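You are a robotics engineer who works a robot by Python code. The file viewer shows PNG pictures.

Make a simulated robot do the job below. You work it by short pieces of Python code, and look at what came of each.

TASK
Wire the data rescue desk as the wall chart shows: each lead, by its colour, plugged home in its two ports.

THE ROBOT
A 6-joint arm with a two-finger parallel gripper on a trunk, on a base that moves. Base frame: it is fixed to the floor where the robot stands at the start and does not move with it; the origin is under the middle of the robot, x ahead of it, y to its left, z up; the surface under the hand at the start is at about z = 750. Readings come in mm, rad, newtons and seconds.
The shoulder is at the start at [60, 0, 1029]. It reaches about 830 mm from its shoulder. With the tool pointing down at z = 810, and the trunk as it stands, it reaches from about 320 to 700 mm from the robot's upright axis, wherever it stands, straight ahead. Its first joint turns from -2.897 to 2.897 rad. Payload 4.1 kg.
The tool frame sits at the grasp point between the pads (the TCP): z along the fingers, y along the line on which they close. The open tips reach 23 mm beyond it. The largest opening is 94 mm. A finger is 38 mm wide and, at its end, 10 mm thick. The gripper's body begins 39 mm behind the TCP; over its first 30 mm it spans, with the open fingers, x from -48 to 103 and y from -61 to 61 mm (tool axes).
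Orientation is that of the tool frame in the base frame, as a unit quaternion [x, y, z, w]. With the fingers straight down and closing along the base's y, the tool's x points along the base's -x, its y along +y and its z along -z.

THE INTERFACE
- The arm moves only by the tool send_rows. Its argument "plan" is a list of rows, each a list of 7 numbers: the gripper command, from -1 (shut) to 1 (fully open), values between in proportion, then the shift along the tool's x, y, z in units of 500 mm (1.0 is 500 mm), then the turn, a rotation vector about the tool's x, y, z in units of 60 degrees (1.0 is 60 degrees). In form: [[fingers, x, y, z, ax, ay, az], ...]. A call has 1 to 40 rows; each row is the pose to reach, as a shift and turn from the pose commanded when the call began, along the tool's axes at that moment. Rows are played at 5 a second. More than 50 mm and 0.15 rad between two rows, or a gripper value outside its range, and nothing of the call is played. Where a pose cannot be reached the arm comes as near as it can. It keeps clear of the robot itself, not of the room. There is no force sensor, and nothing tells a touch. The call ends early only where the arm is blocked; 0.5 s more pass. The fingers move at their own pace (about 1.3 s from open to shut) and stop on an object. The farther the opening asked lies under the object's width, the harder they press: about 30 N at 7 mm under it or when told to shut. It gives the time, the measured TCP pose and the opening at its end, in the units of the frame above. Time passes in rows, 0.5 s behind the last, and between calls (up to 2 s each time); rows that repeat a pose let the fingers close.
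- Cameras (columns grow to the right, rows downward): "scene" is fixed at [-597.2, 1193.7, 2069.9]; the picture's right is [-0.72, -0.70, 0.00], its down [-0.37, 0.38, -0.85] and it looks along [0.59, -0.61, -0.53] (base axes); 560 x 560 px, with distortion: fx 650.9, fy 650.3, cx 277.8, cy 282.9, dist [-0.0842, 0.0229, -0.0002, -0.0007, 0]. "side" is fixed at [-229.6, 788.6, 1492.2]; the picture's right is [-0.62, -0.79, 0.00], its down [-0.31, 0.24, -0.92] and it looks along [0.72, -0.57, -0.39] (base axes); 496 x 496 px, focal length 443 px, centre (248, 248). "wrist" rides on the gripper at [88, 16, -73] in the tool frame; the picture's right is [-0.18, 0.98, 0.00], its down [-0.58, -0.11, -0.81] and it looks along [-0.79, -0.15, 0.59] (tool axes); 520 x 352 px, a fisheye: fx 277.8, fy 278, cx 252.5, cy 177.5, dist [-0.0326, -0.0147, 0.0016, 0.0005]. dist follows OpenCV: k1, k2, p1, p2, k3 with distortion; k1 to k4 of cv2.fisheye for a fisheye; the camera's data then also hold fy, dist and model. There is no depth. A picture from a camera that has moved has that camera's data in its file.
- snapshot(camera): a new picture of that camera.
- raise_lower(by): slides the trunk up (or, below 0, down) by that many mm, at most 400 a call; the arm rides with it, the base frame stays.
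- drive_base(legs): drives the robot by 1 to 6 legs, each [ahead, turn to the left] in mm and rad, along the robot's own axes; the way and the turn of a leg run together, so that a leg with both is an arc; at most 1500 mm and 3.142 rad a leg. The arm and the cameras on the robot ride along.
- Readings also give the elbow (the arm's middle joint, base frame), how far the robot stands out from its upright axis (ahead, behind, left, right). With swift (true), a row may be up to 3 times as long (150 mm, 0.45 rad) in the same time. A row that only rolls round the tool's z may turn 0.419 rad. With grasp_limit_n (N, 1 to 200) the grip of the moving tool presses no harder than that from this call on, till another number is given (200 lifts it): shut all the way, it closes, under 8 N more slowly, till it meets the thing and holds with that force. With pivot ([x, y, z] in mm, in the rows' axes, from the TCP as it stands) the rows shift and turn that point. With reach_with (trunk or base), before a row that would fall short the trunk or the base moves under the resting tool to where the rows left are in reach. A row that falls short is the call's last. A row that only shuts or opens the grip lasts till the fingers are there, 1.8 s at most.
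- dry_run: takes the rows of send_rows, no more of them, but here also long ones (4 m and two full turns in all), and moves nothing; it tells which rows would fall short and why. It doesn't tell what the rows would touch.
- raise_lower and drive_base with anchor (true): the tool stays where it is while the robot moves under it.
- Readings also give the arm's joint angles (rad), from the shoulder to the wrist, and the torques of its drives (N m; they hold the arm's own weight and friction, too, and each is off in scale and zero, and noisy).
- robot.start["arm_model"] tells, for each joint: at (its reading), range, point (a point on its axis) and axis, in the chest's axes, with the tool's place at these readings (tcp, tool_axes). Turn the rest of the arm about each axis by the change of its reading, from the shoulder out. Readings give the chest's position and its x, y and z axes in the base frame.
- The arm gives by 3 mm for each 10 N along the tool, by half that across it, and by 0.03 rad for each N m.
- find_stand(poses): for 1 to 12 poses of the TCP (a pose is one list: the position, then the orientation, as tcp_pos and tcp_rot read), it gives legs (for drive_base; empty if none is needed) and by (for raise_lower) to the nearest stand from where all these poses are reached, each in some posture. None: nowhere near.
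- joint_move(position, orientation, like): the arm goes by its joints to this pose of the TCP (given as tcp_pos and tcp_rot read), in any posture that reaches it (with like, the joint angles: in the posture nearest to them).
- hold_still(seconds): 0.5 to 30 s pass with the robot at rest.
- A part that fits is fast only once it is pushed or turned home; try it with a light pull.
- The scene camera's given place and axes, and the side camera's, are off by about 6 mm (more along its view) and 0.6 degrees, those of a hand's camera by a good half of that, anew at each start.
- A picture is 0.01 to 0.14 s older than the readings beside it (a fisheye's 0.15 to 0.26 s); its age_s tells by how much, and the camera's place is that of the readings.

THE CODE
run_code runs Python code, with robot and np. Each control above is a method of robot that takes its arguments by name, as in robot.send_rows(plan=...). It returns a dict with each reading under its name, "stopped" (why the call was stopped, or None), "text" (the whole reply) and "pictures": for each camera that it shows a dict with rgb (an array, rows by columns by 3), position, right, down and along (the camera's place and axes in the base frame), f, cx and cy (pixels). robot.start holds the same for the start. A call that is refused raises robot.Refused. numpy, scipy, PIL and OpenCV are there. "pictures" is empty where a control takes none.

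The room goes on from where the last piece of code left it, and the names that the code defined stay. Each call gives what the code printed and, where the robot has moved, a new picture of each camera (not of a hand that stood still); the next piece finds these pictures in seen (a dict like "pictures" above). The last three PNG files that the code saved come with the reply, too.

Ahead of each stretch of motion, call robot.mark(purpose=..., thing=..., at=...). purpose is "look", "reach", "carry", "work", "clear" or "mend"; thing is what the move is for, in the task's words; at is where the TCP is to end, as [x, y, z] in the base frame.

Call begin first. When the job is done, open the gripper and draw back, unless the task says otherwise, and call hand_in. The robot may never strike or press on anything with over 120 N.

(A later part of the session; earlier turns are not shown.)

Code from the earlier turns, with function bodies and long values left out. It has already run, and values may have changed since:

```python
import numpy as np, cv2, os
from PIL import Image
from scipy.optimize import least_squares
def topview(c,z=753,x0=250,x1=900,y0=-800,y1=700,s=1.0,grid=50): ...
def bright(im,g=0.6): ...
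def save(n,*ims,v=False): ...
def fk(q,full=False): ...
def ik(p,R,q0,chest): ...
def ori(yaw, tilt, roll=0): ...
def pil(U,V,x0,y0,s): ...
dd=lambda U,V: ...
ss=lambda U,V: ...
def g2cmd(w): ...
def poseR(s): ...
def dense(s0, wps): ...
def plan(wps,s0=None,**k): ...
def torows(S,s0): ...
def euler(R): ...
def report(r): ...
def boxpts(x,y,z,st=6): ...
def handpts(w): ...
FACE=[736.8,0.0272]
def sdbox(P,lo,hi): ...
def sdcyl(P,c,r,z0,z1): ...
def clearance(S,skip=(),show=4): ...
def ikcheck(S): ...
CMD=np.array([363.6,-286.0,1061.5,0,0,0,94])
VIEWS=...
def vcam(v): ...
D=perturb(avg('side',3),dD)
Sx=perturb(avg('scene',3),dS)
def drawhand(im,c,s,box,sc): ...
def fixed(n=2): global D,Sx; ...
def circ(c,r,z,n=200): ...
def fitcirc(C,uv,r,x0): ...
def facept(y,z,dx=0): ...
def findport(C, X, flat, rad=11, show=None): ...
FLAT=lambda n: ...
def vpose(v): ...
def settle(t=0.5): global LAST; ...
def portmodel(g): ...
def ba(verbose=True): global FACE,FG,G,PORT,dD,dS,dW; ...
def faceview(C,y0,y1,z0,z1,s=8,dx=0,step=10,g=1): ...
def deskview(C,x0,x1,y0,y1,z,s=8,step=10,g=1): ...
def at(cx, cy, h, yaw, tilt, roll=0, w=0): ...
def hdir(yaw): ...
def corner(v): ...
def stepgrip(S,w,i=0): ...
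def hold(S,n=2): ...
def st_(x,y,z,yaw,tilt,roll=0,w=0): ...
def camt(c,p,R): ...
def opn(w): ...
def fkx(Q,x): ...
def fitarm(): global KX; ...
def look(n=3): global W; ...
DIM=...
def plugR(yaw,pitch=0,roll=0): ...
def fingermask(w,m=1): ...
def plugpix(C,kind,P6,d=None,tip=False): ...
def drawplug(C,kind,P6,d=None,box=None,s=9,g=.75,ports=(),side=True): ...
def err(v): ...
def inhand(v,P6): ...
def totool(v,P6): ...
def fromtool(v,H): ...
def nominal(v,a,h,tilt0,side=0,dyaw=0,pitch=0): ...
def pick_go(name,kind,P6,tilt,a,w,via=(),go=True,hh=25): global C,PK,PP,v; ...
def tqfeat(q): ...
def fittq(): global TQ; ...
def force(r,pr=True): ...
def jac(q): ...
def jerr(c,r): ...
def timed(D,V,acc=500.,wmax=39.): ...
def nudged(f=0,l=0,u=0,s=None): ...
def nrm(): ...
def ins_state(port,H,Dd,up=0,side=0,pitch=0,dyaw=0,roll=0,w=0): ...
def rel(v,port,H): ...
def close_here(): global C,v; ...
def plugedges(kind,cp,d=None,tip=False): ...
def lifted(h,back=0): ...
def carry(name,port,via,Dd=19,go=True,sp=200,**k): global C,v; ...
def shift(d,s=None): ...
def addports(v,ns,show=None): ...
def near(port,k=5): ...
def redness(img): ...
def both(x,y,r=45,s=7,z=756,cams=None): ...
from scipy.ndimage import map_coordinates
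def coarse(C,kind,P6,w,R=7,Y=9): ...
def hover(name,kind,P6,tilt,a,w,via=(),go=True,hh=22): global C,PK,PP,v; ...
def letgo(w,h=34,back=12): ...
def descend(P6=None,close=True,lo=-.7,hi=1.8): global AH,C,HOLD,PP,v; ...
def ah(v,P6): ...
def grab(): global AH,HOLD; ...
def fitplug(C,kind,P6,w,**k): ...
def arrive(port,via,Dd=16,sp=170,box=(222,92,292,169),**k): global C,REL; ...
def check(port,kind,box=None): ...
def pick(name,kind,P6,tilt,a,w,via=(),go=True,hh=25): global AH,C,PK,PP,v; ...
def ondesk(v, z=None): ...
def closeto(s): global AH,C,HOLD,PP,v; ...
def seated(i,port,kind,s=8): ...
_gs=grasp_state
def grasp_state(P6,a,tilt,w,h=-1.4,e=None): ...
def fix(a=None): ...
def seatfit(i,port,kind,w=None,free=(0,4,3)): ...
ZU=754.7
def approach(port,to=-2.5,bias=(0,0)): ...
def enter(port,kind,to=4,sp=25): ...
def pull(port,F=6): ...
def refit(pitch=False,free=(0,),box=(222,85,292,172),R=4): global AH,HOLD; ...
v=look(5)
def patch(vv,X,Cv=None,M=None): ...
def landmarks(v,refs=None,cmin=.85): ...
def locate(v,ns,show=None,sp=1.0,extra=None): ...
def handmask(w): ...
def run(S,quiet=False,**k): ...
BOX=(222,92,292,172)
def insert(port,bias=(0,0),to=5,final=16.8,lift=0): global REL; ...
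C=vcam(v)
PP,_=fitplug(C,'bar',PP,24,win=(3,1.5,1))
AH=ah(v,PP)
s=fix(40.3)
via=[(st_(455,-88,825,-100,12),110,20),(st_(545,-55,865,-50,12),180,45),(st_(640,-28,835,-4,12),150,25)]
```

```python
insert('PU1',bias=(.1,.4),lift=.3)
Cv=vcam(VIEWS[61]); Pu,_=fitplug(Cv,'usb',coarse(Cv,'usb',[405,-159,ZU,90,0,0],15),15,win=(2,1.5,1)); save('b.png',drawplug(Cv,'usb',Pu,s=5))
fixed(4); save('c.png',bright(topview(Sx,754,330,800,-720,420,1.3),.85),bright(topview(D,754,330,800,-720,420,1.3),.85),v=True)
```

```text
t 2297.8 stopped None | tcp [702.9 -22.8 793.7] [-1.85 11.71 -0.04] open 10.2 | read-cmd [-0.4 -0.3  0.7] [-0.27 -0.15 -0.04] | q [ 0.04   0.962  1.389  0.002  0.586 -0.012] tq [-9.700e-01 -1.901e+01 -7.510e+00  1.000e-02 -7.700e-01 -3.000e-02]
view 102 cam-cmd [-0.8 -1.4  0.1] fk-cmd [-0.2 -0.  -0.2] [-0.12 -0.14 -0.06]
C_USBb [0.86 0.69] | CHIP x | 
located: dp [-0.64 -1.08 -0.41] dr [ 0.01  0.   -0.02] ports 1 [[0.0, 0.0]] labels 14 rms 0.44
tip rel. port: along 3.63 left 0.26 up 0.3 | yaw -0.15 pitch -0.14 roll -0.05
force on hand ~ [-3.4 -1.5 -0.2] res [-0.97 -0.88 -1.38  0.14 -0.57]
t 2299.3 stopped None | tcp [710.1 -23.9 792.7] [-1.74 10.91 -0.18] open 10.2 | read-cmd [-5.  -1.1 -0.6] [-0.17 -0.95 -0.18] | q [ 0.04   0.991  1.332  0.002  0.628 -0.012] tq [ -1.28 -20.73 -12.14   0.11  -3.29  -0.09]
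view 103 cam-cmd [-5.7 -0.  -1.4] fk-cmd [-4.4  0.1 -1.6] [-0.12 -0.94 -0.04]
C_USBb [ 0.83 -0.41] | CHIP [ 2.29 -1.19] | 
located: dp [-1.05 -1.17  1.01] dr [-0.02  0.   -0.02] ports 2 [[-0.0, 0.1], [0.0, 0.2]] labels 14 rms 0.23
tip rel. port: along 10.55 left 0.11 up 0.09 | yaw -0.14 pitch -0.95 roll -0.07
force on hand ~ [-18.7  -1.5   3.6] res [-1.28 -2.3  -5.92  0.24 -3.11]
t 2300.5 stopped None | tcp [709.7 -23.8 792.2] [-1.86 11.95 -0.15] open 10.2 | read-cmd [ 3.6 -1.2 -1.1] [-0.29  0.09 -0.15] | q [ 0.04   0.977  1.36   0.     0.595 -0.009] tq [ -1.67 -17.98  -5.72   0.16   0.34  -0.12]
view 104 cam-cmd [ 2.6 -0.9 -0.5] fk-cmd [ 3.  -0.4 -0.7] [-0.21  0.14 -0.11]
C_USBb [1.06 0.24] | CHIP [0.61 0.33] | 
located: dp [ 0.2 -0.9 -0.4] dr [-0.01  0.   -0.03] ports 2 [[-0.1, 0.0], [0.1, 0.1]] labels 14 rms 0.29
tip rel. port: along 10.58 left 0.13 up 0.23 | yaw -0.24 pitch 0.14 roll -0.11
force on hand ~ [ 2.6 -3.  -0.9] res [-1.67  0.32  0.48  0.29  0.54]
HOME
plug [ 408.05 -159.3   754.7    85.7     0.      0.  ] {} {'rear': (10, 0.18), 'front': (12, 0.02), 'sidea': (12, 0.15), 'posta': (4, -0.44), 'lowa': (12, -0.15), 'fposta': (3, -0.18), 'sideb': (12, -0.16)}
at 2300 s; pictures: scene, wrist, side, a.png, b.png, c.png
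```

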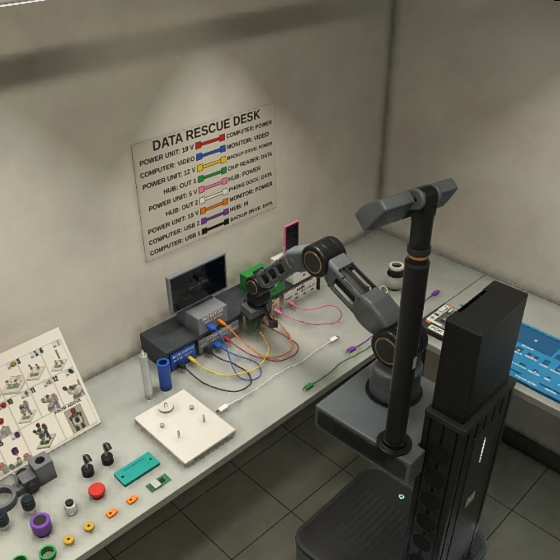

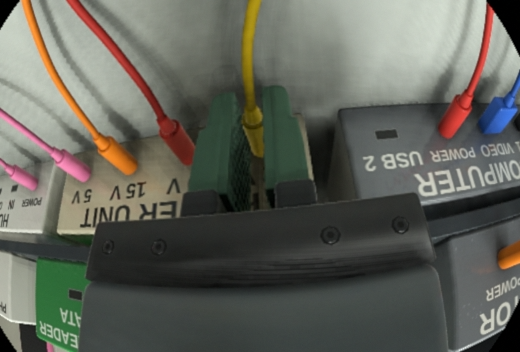

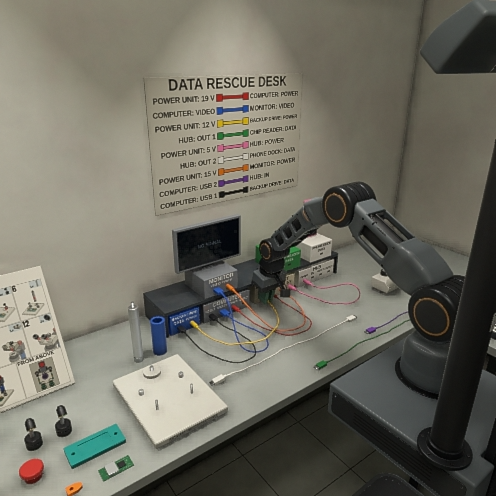

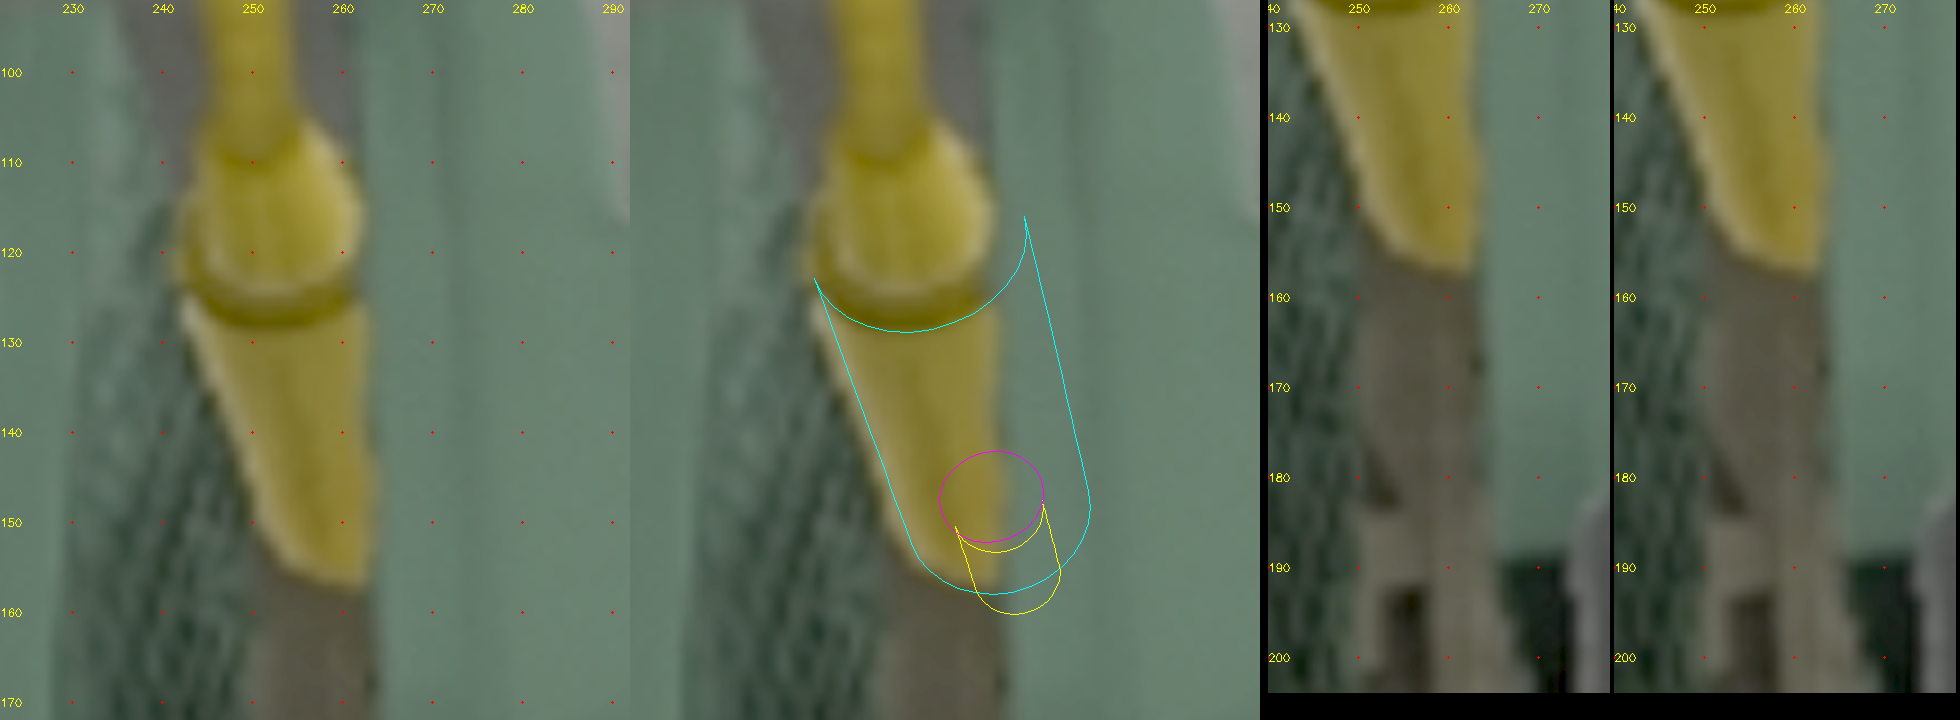

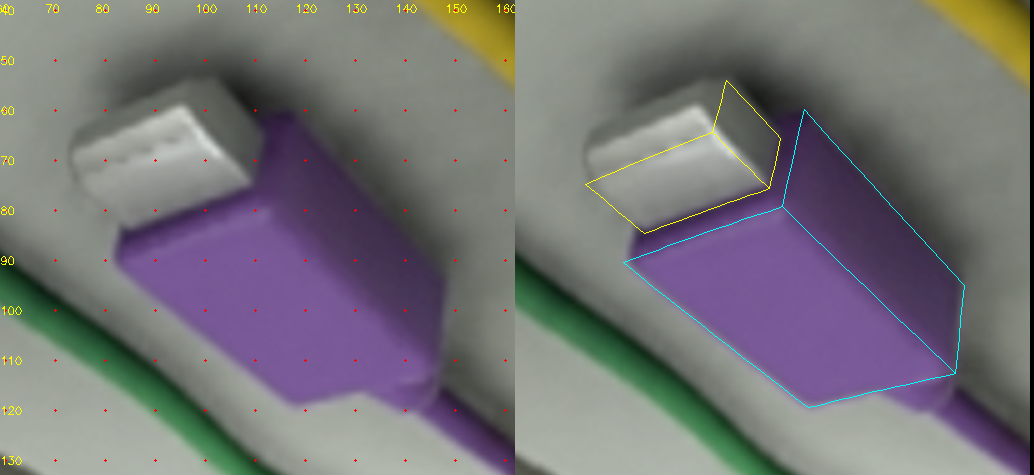

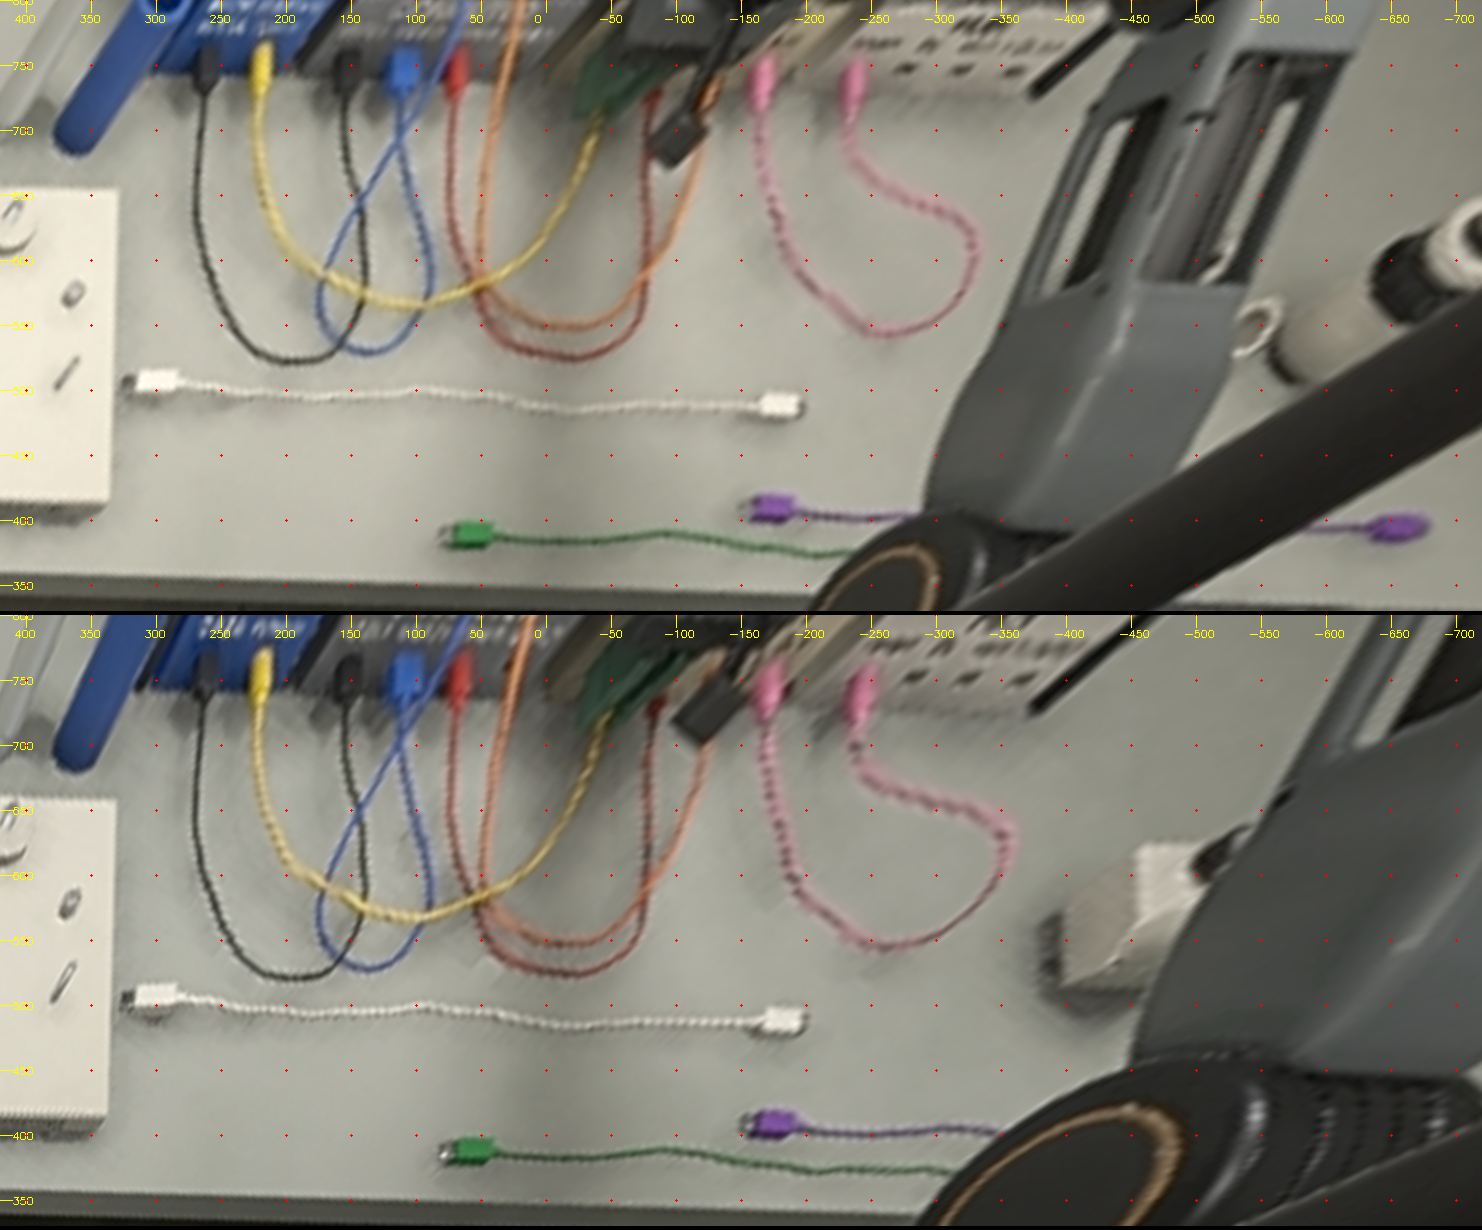

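```python
def edgeobs(i,kind,P_,wn,use):
    vv=VIEWS[i]; Cv=vcam(vv); img=np.sqrt(np.clip(cv2.GaussianBlur(Cv['rgbf'],(0,0),.5),0,None)+4)
    if 'M' not in vv: vv['M']=handmask(vv['r']['opening'])
    E=[(n,e) for n,e in plugpix(Cv,kind,P_,DIM[kind]) if n in use]
    U=np.vstack([e[1:-1] for n,e in E]); T=np.vstack([e[2:]-e[:-2] for n,e in E]); T/=np.linalg.norm(T,axis=1,keepdims=True)+1e-9; N=np.c_[-T[:,1],T[:,0]]
    if U.min()<4 or U[:,0].max()>515 or U[:,1].max()>347: return None
    t=np.arange(-wn,wn+.01,.1); S_=U[:,None]+t[None,:,None]*N[:,None]
    sm=lambda A:np.stack([map_coordinates(img[...,c],[A[...,1],A[...,0]],order=3,mode='nearest') for c in range(3)],-1)
    a,b=sm(S_+.5*N[:,None]),sm(S_-.5*N[:,None]); g=np.linalg.norm(a-b,axis=2); k=np.argmax(g*np.exp(-.5*(t/(1.5*wn))**2),1); gm=g[np.arange(len(g)),k]
    Q=U+t[k][:,None]*N; ij=np.round(Q).astype(int); ok=(vv['M'][ij[:,1],ij[:,0]]==0)&(k>0)&(k<len(t)-1)&(gm>.3)
    if ok.mean()<.75: return None
    return Cv,Q,N,ok*np.minimum(gm,1)
def multifit(port,kind,ids,use=('sidea','sideb','front')):
    P0=np.r_[PORT[port],-np.degrees(np.arctan(FACE[1])),0,0]; x=np.zeros(5)
    for wn in (3,2,1.3):
        O={i:edgeobs(i,kind,P0+np.r_[x,0],wn,use) for i in ids}; O={i:o for i,o in O.items() if o is not None}
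        def f(x):
            out=[x/np.array([9,2,2,15,15])*.1]
            for Cv,Q,N,wt in O.values():
                u=np.vstack([e[1:-1] for n,e in plugpix(Cv,kind,P0+np.r_[x,0],DIM[kind]) if n in use]); out.append(((u-Q)*N).sum(1)*wt if len(u)==len(Q) else wt*0)
            return np.concatenate(out)
        o=least_squares(f,x,loss='soft_l1',f_scale=.3,x_scale=1,diff_step=None); x=o.x
    print(port,'gap',round(-x[0],2),'left',x[1].round(2),'up',x[2].round(2),'yaw',x[3].round(1),'pitch',x[4].round(1),'views',list(O),'rms',np.sqrt((o.fun**2).mean()).round(2)); return x
loc=[i for i,vv in enumerate(VIEWS) if vv.get('sp')==.5 and i not in (53,68)]
multifit('PU2','bar',[i for i in loc if i>45]); multifit('PU3','bar',[i for i in loc if i>73]); multifit('PU4','bar',[i for i in loc if i>58]); multifit('C_PWR','bar',[i for i in loc if i>38]); multifit('H_PWR','bar',[i for i in loc if i>52]); multifit('M_PWR','bar',[i for i in loc if i>79])
```

```text
PU2 gap 0.44 left -0.04 up -0.32 yaw 1.9 pitch 1.9 views [49, 50, 51, 52, 55, 56, 57, 58, 70, 71, 72, 73, 76, 77, 78, 79, 82, 83, 84, 85, 86] rms 0.28
PU3 gap 0.1 left -0.82 up -0.18 yaw -6.7 pitch -4.5 views [76, 77, 78, 79, 82, 83, 84, 85, 101, 102, 103, 104] rms 0.25
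PU4 gap 1.95 left 0.99 up 1.05 yaw -7.8 pitch -3.8 views [76, 77, 78, 79, 82, 101, 102, 103, 104] rms 0.33
C_PWR gap 0.4 left 0.01 up 0.67 yaw -0.0 pitch -1.2 views [42, 43, 44, 45, 62, 63, 64, 65, 66, 67, 78, 79, 82, 83, 84, 85, 86, 89, 90, 91, 92, 95, 96, 97, 98, 101, 102, 103, 104] rms 0.31
H_PWR gap 0.84 left 0.36 up 0.4 yaw -3.5 pitch -2.3 views [55, 56, 57, 58, 70, 71, 72, 73, 101, 102, 103, 104] rms 0.36
M_PWR gap 0.22 left -0.18 up -0.15 yaw -0.7 pitch 2.3 views [86, 89, 90, 91, 92, 96, 97, 98, 101] rms 0.44
at 2300 s; pictures: none, as the robot has not moved
```

```python
save('a.png',faceview(vcam(VIEWS[78]),30,120,815,905,7,g=.6),faceview(vcam(VIEWS[104]),30,120,815,905,7,g=.6))
save('b.png',faceview(vcam(VIEWS[58]),-380,-180,750,905,4,g=.8),faceview(vcam(VIEWS[52]),-380,-180,750,905,4,g=.8))
```

```text
at 2300 s; pictures: a.png, b.png
```

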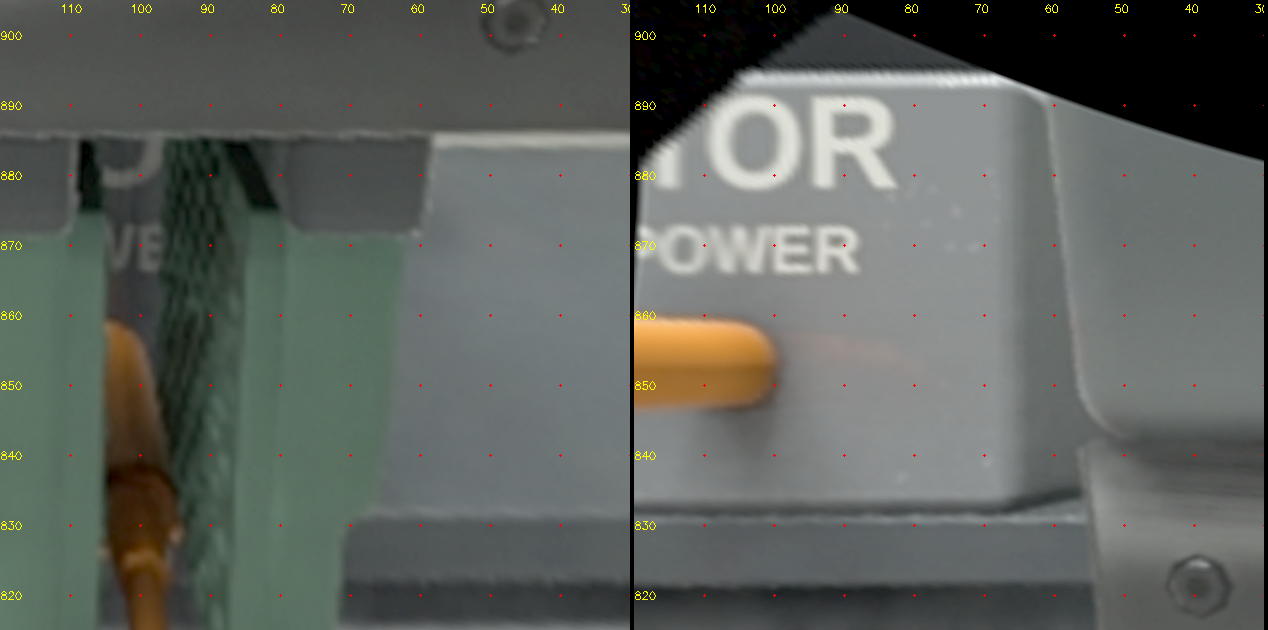

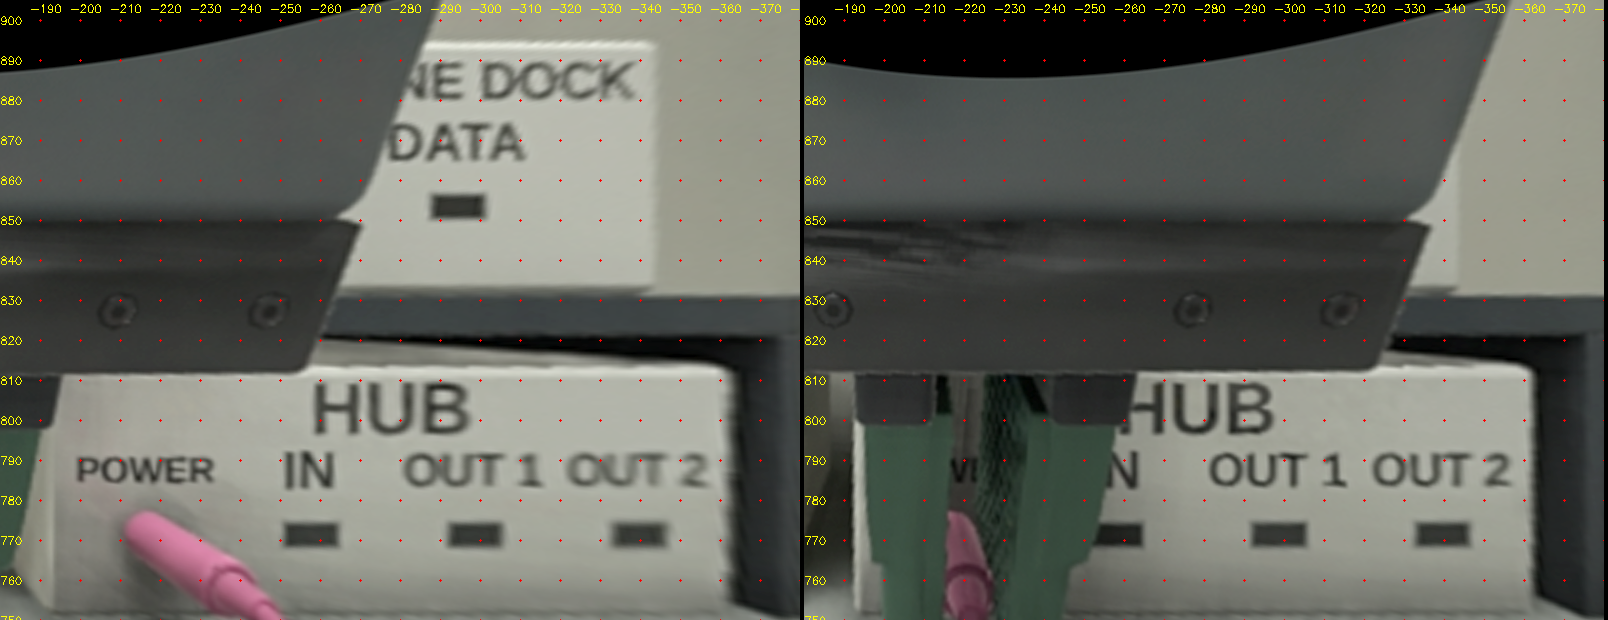

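```python
via=[(stepgrip([lifted(44,14)],24)[0],110,14),(st_(590,-50,880,15,12,0,24),220,60),(st_(430,-170,850,75,12,0,24),220,30)]
S=pick('purple lead','usb',Pu,12,41.5,24,via=via,go=False)
r=robot.dry_run(plan=[[float(x) for x in row] for row in torows(S,CMD)]); print(r['text'][:600])
```

```text
clear: [(('finger', 'lower'), 9.4, 0), (('finger', 'shelf'), 12.8, 0), (('rail', 'shelf'), 18.2, 0), (('bulge', 'shelf'), 24.7, 0)] rows 17
ik err 0.0 qmin [ 0.04  0.42  1.39  0.    0.47 -2.54] qmax [ 0.68  0.94  2.2   0.39  0.61 -0.01] maxstep [0.06 0.12 0.17 0.07 0.05 0.25]
every row is in reach
at 2300 s; pictures: scene, wrist, side
```

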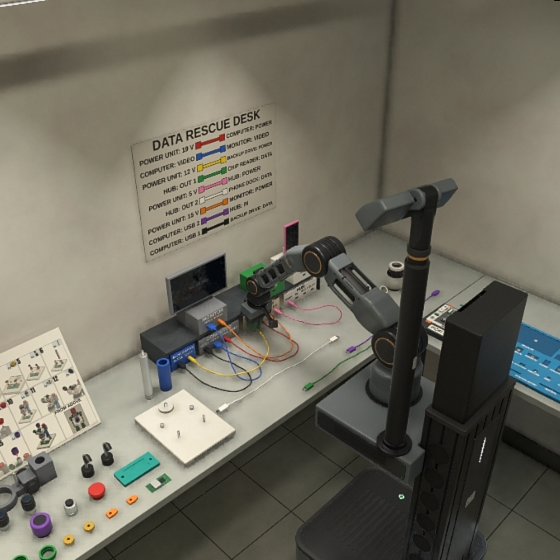

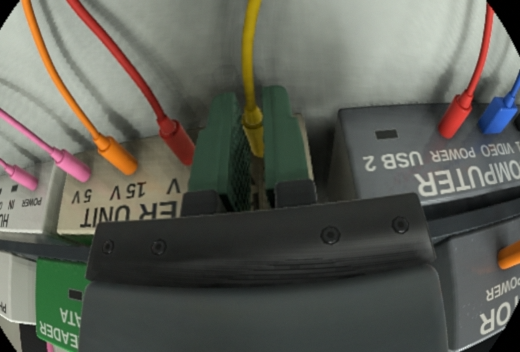

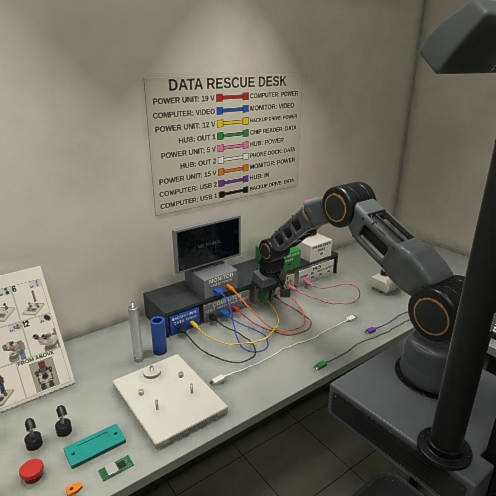

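```python
def grasp_state(P6,a,tilt,w,h=-1.4,e=None): return _gs(P6,a,tilt,w,h=h+(0 if P6[0]<520 else -.5),e=e)
via[0]=letgo(24,44,14)
def pickfit(*a,**k):
    global C,PP,AH
    pick(*a,**k); ondesk(v); C=vcam(v); PP,_=fitplug(C,PK['kind'],PP,PK['w'],win=(3,1.5,1)); AH=ah(v,PP); save('a.png',drawplug(C,PK['kind'],PP,s=9))
pickfit('purple lead','usb',Pu+[.8,-1,0,0,0,0],12,41.5,24,via=via)
```

```text
clear: [(('finger', 'lower'), 9.4, 0), (('finger', 'shelf'), 12.8, 0), (('rail', 'shelf'), 18.2, 0), (('bulge', 'shelf'), 24.7, 0)] rows 17
ik err 0.0 qmin [ 0.04  0.42  1.39  0.    0.47 -2.53] qmax [ 0.68  0.94  2.2   0.39  0.61 -0.02] maxstep [0.06 0.12 0.17 0.07 0.05 0.25]
t 2306.0 stopped None | tcp [ 408.9 -189.8  777.4] [ 8.592e+01  1.186e+01 -7.000e-02] open 24.2 | read-cmd [ 2.1 -1.9  2.1] [ 0.22 -0.14 -0.07] | q [ 0.681  0.644  2.169  0.375  0.478 -2.529] tq [ 3.000e-01 -1.152e+01 -2.720e+00 -1.000e-01 -2.000e-02  1.000e-02]
view 105 cam-cmd [ 0.5 -2.2  1.5] fk-cmd [-0.9 -0.8  1.5] [ 0.36 -0.18  0.05]
force on hand ~ [0.6 0.8 3.4] res [ 0.3   1.01  0.53 -0.09 -0.23]
plug [ 407.43 -156.62  754.7    85.88    0.      0.  ] {} {'rear': (12, 0.02), 'front': (12, -0.06), 'sidea': (12, -0.06), 'posta': (4, 0.28), 'bottoma': (3, 0.1), 'sideb': (12, 0.25), 'postb': (4, -0.01), 'lowb': (8, -0.56), 'fpostb': (4, -0.0), 'bottomb': (3, -0.36)}
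a,side,h,tilt,dyaw [46.02  0.63  4.22 11.82 -0.18] corner z 750.48
dz -0.33
plug [ 407.29 -157.11  754.7    85.96    0.      0.  ] {} {'rear': (12, 0.0), 'front': (12, 0.01), 'sidea': (12, -0.05), 'posta': (4, 0.35), 'bottoma': (3, 0.03), 'sideb': (12, 0.18), 'postb': (4, -0.07), 'lowb': (9, -0.27), 'fpostb': (4, -0.09), 'bottomb': (3, -0.32)}
a,side,h,tilt,dyaw [45.52  0.73  4.55 11.82 -0.1 ] corner z 750.15
at 2306 s; pictures: scene, wrist, side, a.png
```

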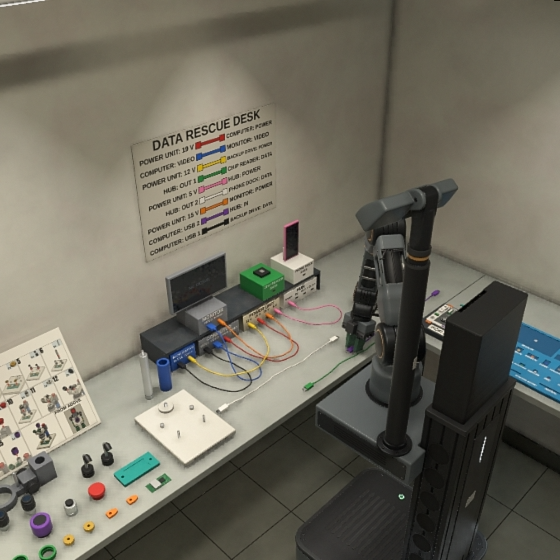

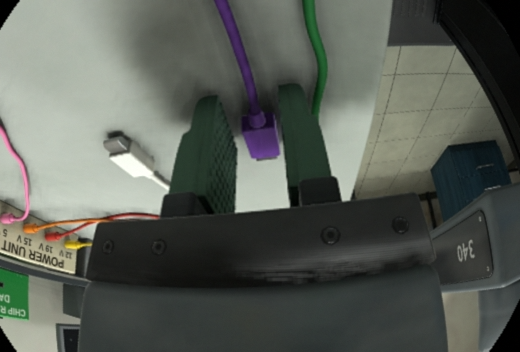

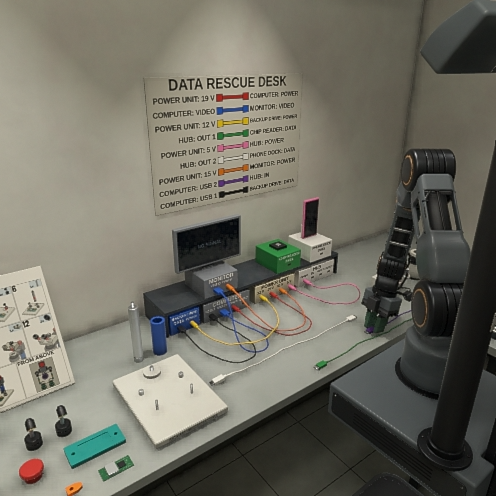

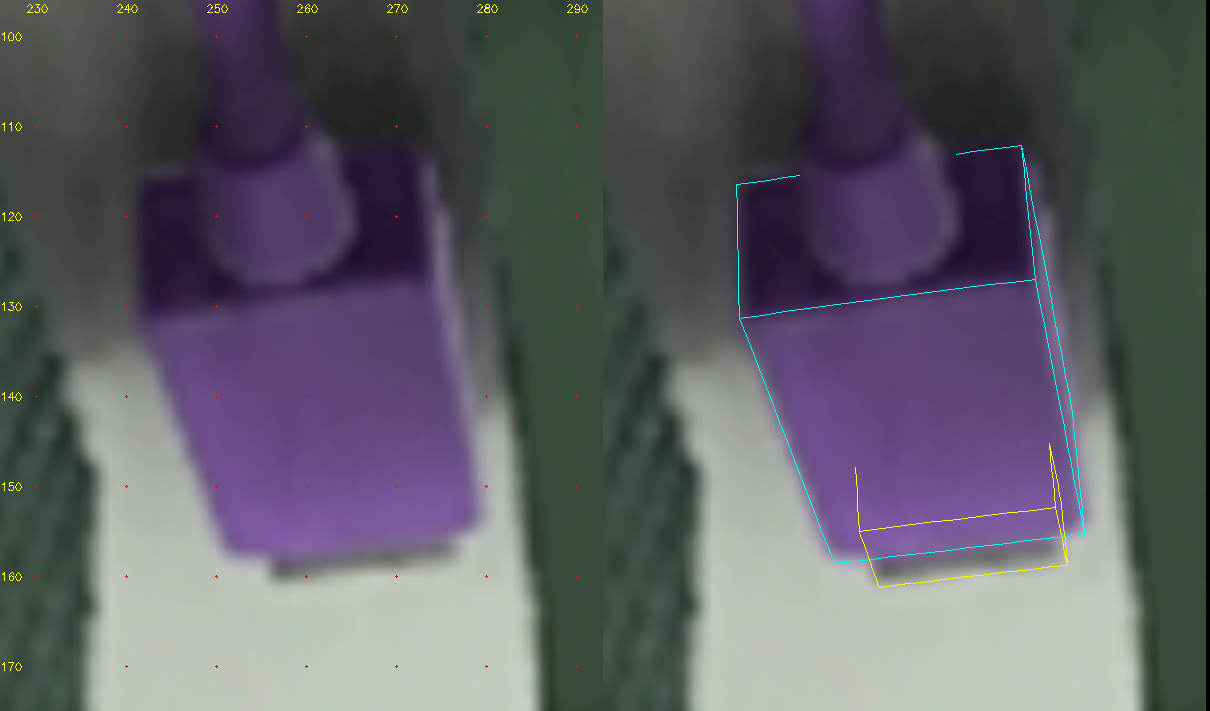

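```python
closeto(CMD.copy()); Image.open('a.png').save('c.png'); assert 43<AH[0]<47.5
via=[(st_(416,-168,812,84,12),110,20),(st_(435,25,838,68,12),190,55),(st_(545,42,872,18,12),170,45),(st_(645,41,838,0,12),140,22)]
BOX=(218,95,292,175); arrive('C_USBb',via,sp=110,box=BOX,pitch=.4)
```

```text
t 2307.2 stopped None | tcp [ 408.7 -189.3  776.6] [86.08 11.7  -0.09] open 14.9 | read-cmd [ 1.9 -1.4  1.3] [ 0.38 -0.3  -0.09] | q [ 0.679  0.644  2.168  0.374  0.476 -2.527] tq [ 8.70e-01 -1.01e+01 -1.71e+00 -3.00e-01  1.50e-01  1.00e-02]
view 106 cam-cmd [-0.7 -1.3  1.3] fk-cmd [-0.  -0.9  1.6] [ 0.41 -0.33 -0.03]
force on hand ~ [3. 1. 6.] res [ 0.87  2.44  1.55 -0.29 -0.05]
dz -0.41
a,side,h,tilt,dyaw [45.6   1.62  4.55 11.67 -0.15] corner z 750.15
refit da 0.9 g 2.36 -> a 46.5 h 4.55 tilt 11.67
clear: [(('finger', 'table'), 4.9, 0), (('bulge', 'monbase'), 14.0, 21), (('bulge', 'shelf'), 19.5, 21), (('finger', 'lower'), 25.4, 21)] rows 22
ik err 0.0 qmin [-0.09  0.35  1.46 -0.05  0.36 -2.51] qmax [0.67 0.93 2.41 0.57 0.55 0.16] maxstep [0.12 0.08 0.11 0.08 0.04 0.23]
t 2312.5 stopped None | tcp [690.8  44.7 792.7] [-1.24 12.17  0.25] open 14.9 | read-cmd [ 1.7 -0.4 -0.2] [0.33 0.1  0.25] | q [-0.084  0.93   1.459 -0.033  0.541  0.133] tq [  0.26 -17.87  -6.29  -0.16  -0.21  -0.03]
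view 107 cam-cmd [-0.1 -0.  -1.2] fk-cmd [ 0.8 -0.3 -0.9] [0.32 0.08 0.3 ]

located: dp [-0.06 -0.1  -0.59] dr [-0.02  0.    0.01] ports 0 [] labels 16 rms 0.11
tip rel. port: along -6.21 left -0.02 up -1.41 | yaw 0.33 pitch 0.48 roll 0.28
force on hand ~ [-0.3  0.4 -0.3] res [ 0.26 -0.12 -0.33  0.01 -0.  ]
at 2313 s; pictures: scene, wrist, side, c.png, a.png, b.png
```

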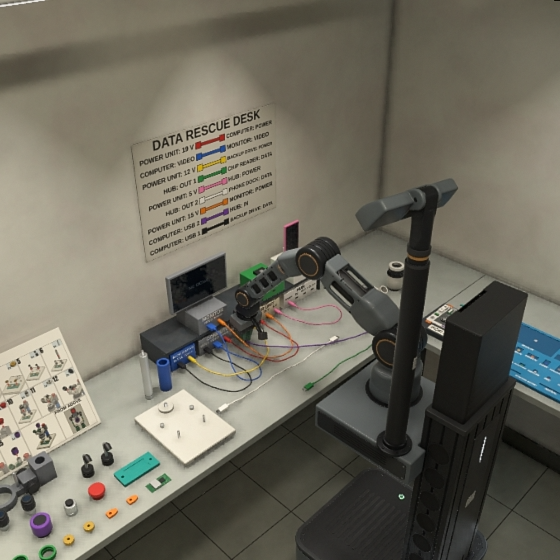

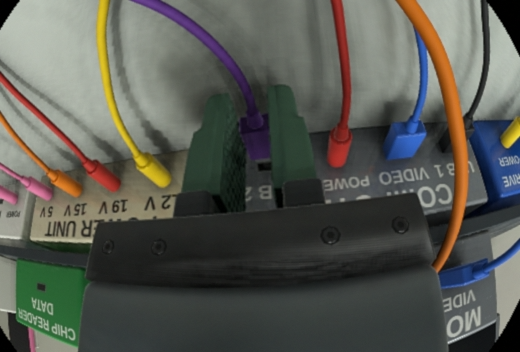

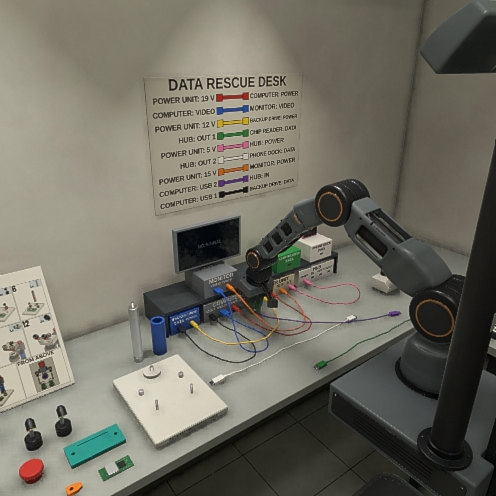

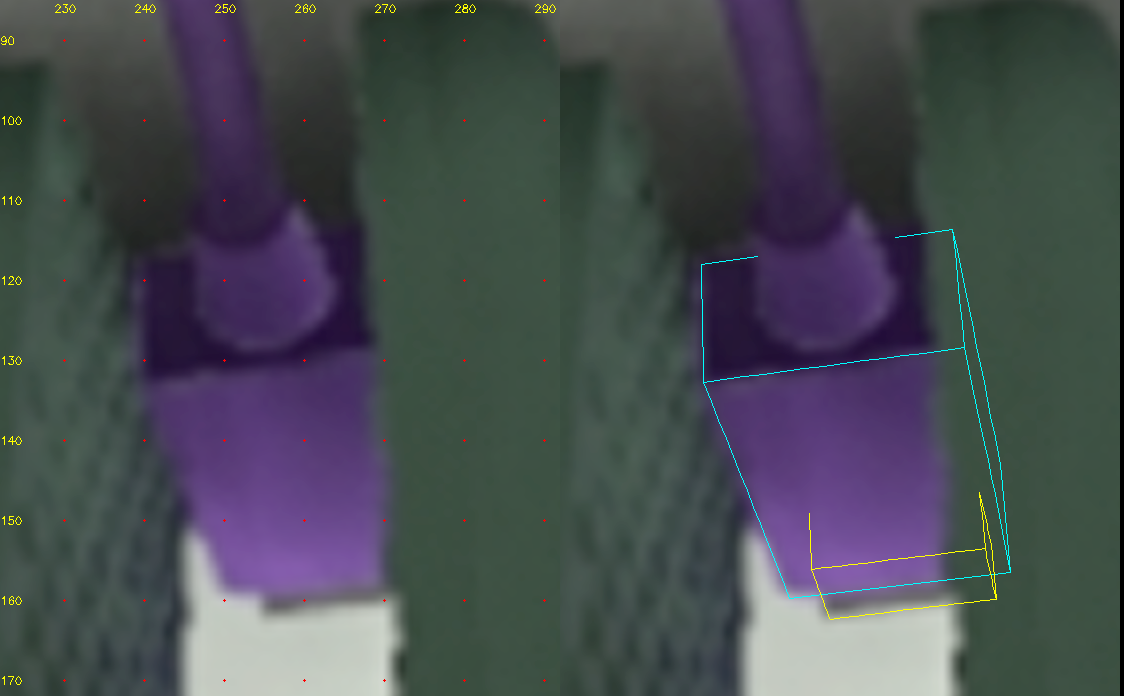

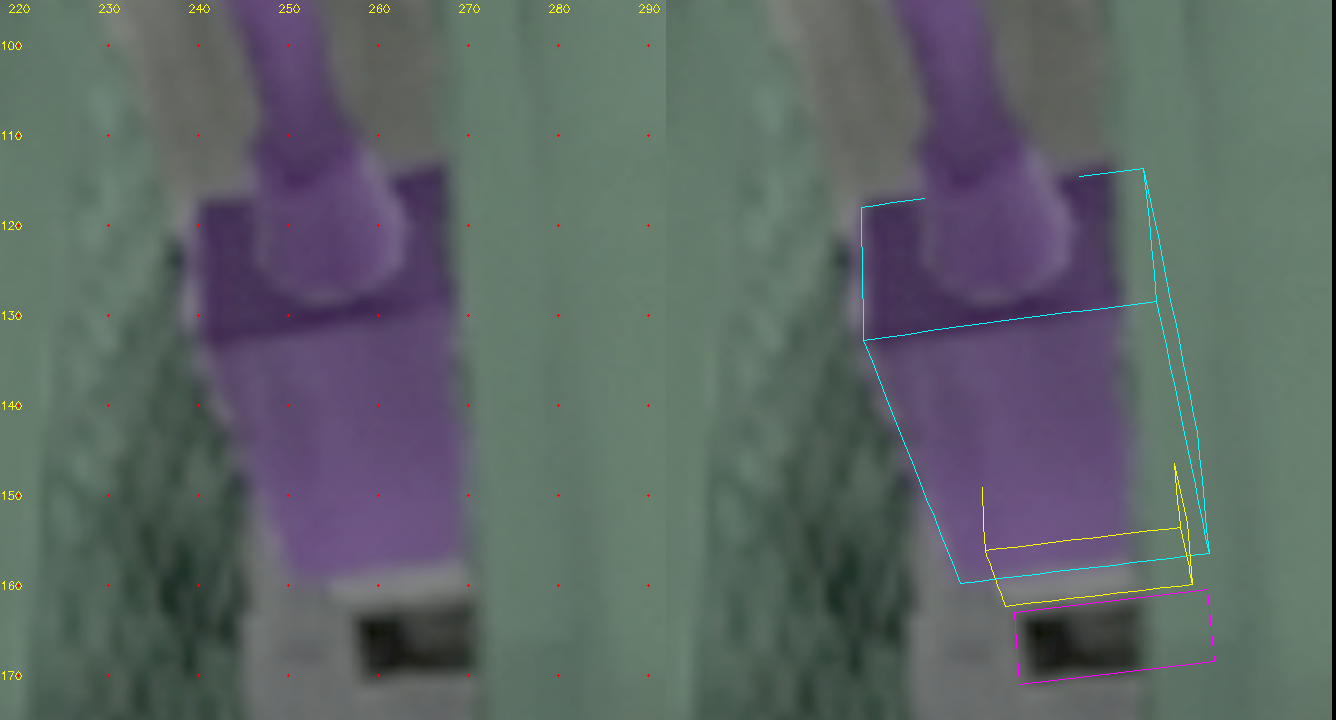

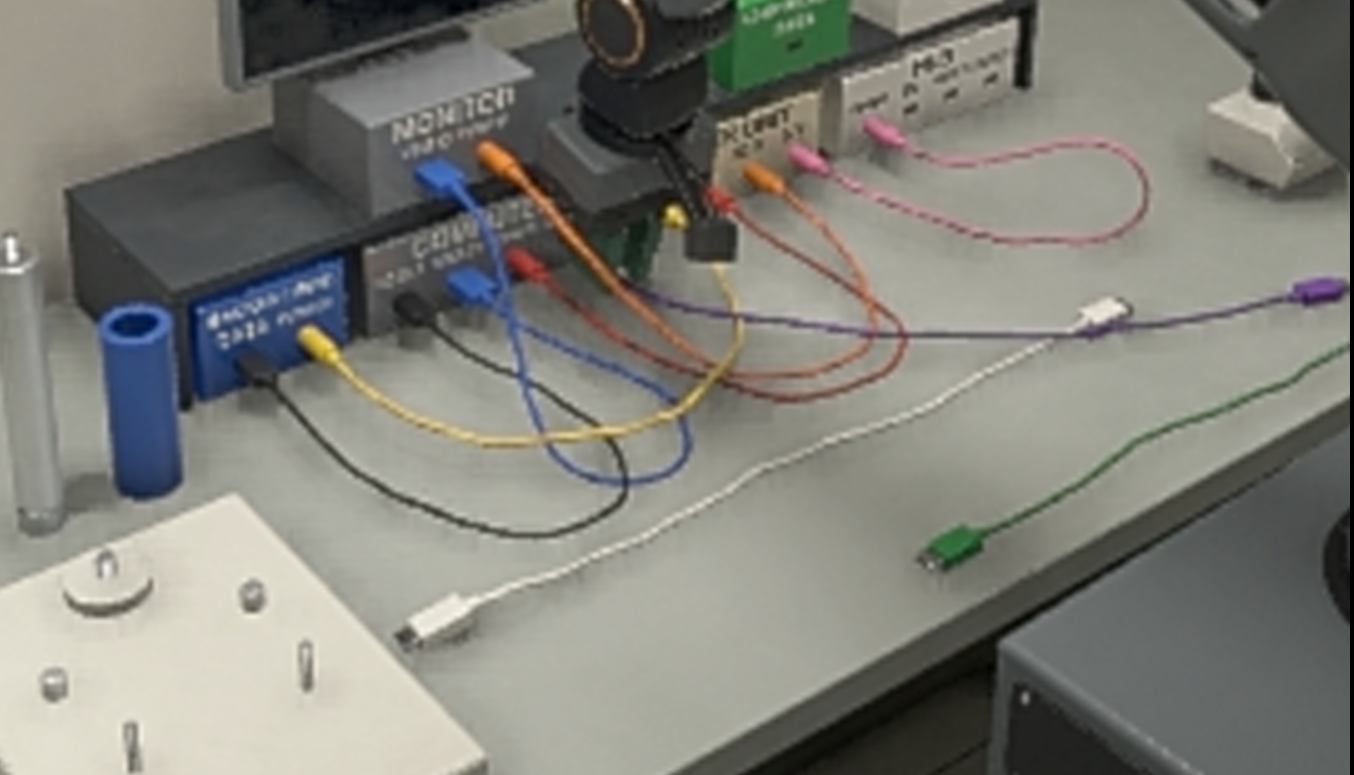

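```python
insert('C_USBb',bias=(.45,0),to=4.5,final=16.8)
fixed(4); save('b.png',*both(420,-300,60,5.5))
```

```text
t 2314.1 stopped None | tcp [699.2  44.5 792.6] [-1.6  11.82  0.17] open 14.9 | read-cmd [-0.6 -0.8 -1.7] [-0.02 -0.26  0.17] | q [-0.084  0.955  1.403 -0.035  0.578  0.14 ] tq [ 3.700e-01 -1.967e+01 -8.000e+00 -2.100e-01 -8.300e-01 -1.000e-02]
view 108 cam-cmd [-2.1 -0.5 -1.9] fk-cmd [-0.3  0.  -1.4] [-0.04 -0.24  0.22]

located: dp [-0.41 -0.65 -0.36] dr [ 0.01 -0.   -0.01] ports 0 [] labels 16 rms 0.1
tip rel. port: along 2.89 left -0.14 up -0.44 | yaw -0.05 pitch 0.16 roll 0.23
force on hand ~ [-3.6  0.3 -1.5] res [ 0.37 -1.61 -1.9  -0.04 -0.63]
t 2315.6 stopped None | tcp [706.   44.6 793.2] [-1.48 11.25  0.15] open 14.9 | read-cmd [-6.1 -0.4 -1.1] [ 0.09 -0.83  0.15] | q [-0.082  0.983  1.346 -0.028  0.621  0.131] tq [  1.73 -21.37 -12.4   -0.48  -3.12   0.  ]
view 109 cam-cmd [-4.6 -0.1 -0.9] fk-cmd [-4.8  0.4 -2. ] [ 0.01 -1.06  0.27]

located: dp [-0.68 -0.67  0.74] dr [ 0.01 -0.01 -0.01] ports 0 [] labels 16 rms 0.13
tip rel. port: along 10.11 left 0.12 up -0.53 | yaw -0.0 pitch -0.65 roll 0.27
force on hand ~ [-17.7   1.5   1.8] res [ 1.73 -3.02 -6.2  -0.31 -2.94]
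t 2316.9 stopped None | tcp [706.   44.2 793. ] [-1.58 12.28  0.29] open 14.9 | read-cmd [ 2.6 -1.  -1.3] [-0.01  0.21  0.29] | q [-0.082  0.969  1.375 -0.033  0.583  0.136] tq [  0.42 -18.58  -4.85  -0.23   0.74   0.  ]
view 110 cam-cmd [ 3.   1.2 -1.4] fk-cmd [ 2.7 -0.3 -1.2] [-0.02  0.26  0.31]

located: dp [ 0.09 -0.18 -0.78] dr [0.01 0.   0.  ] ports 0 [] labels 16 rms 0.08
tip rel. port: along 10.24 left 0.16 up -0.35 | yaw -0.02 pitch 0.66 roll 0.31
force on hand ~ [ 6.   1.2 -3.1] res [ 0.42 -0.35  1.33 -0.06  0.95]
HOME
at 2317 s; pictures: scene, wrist, side, b.png
```

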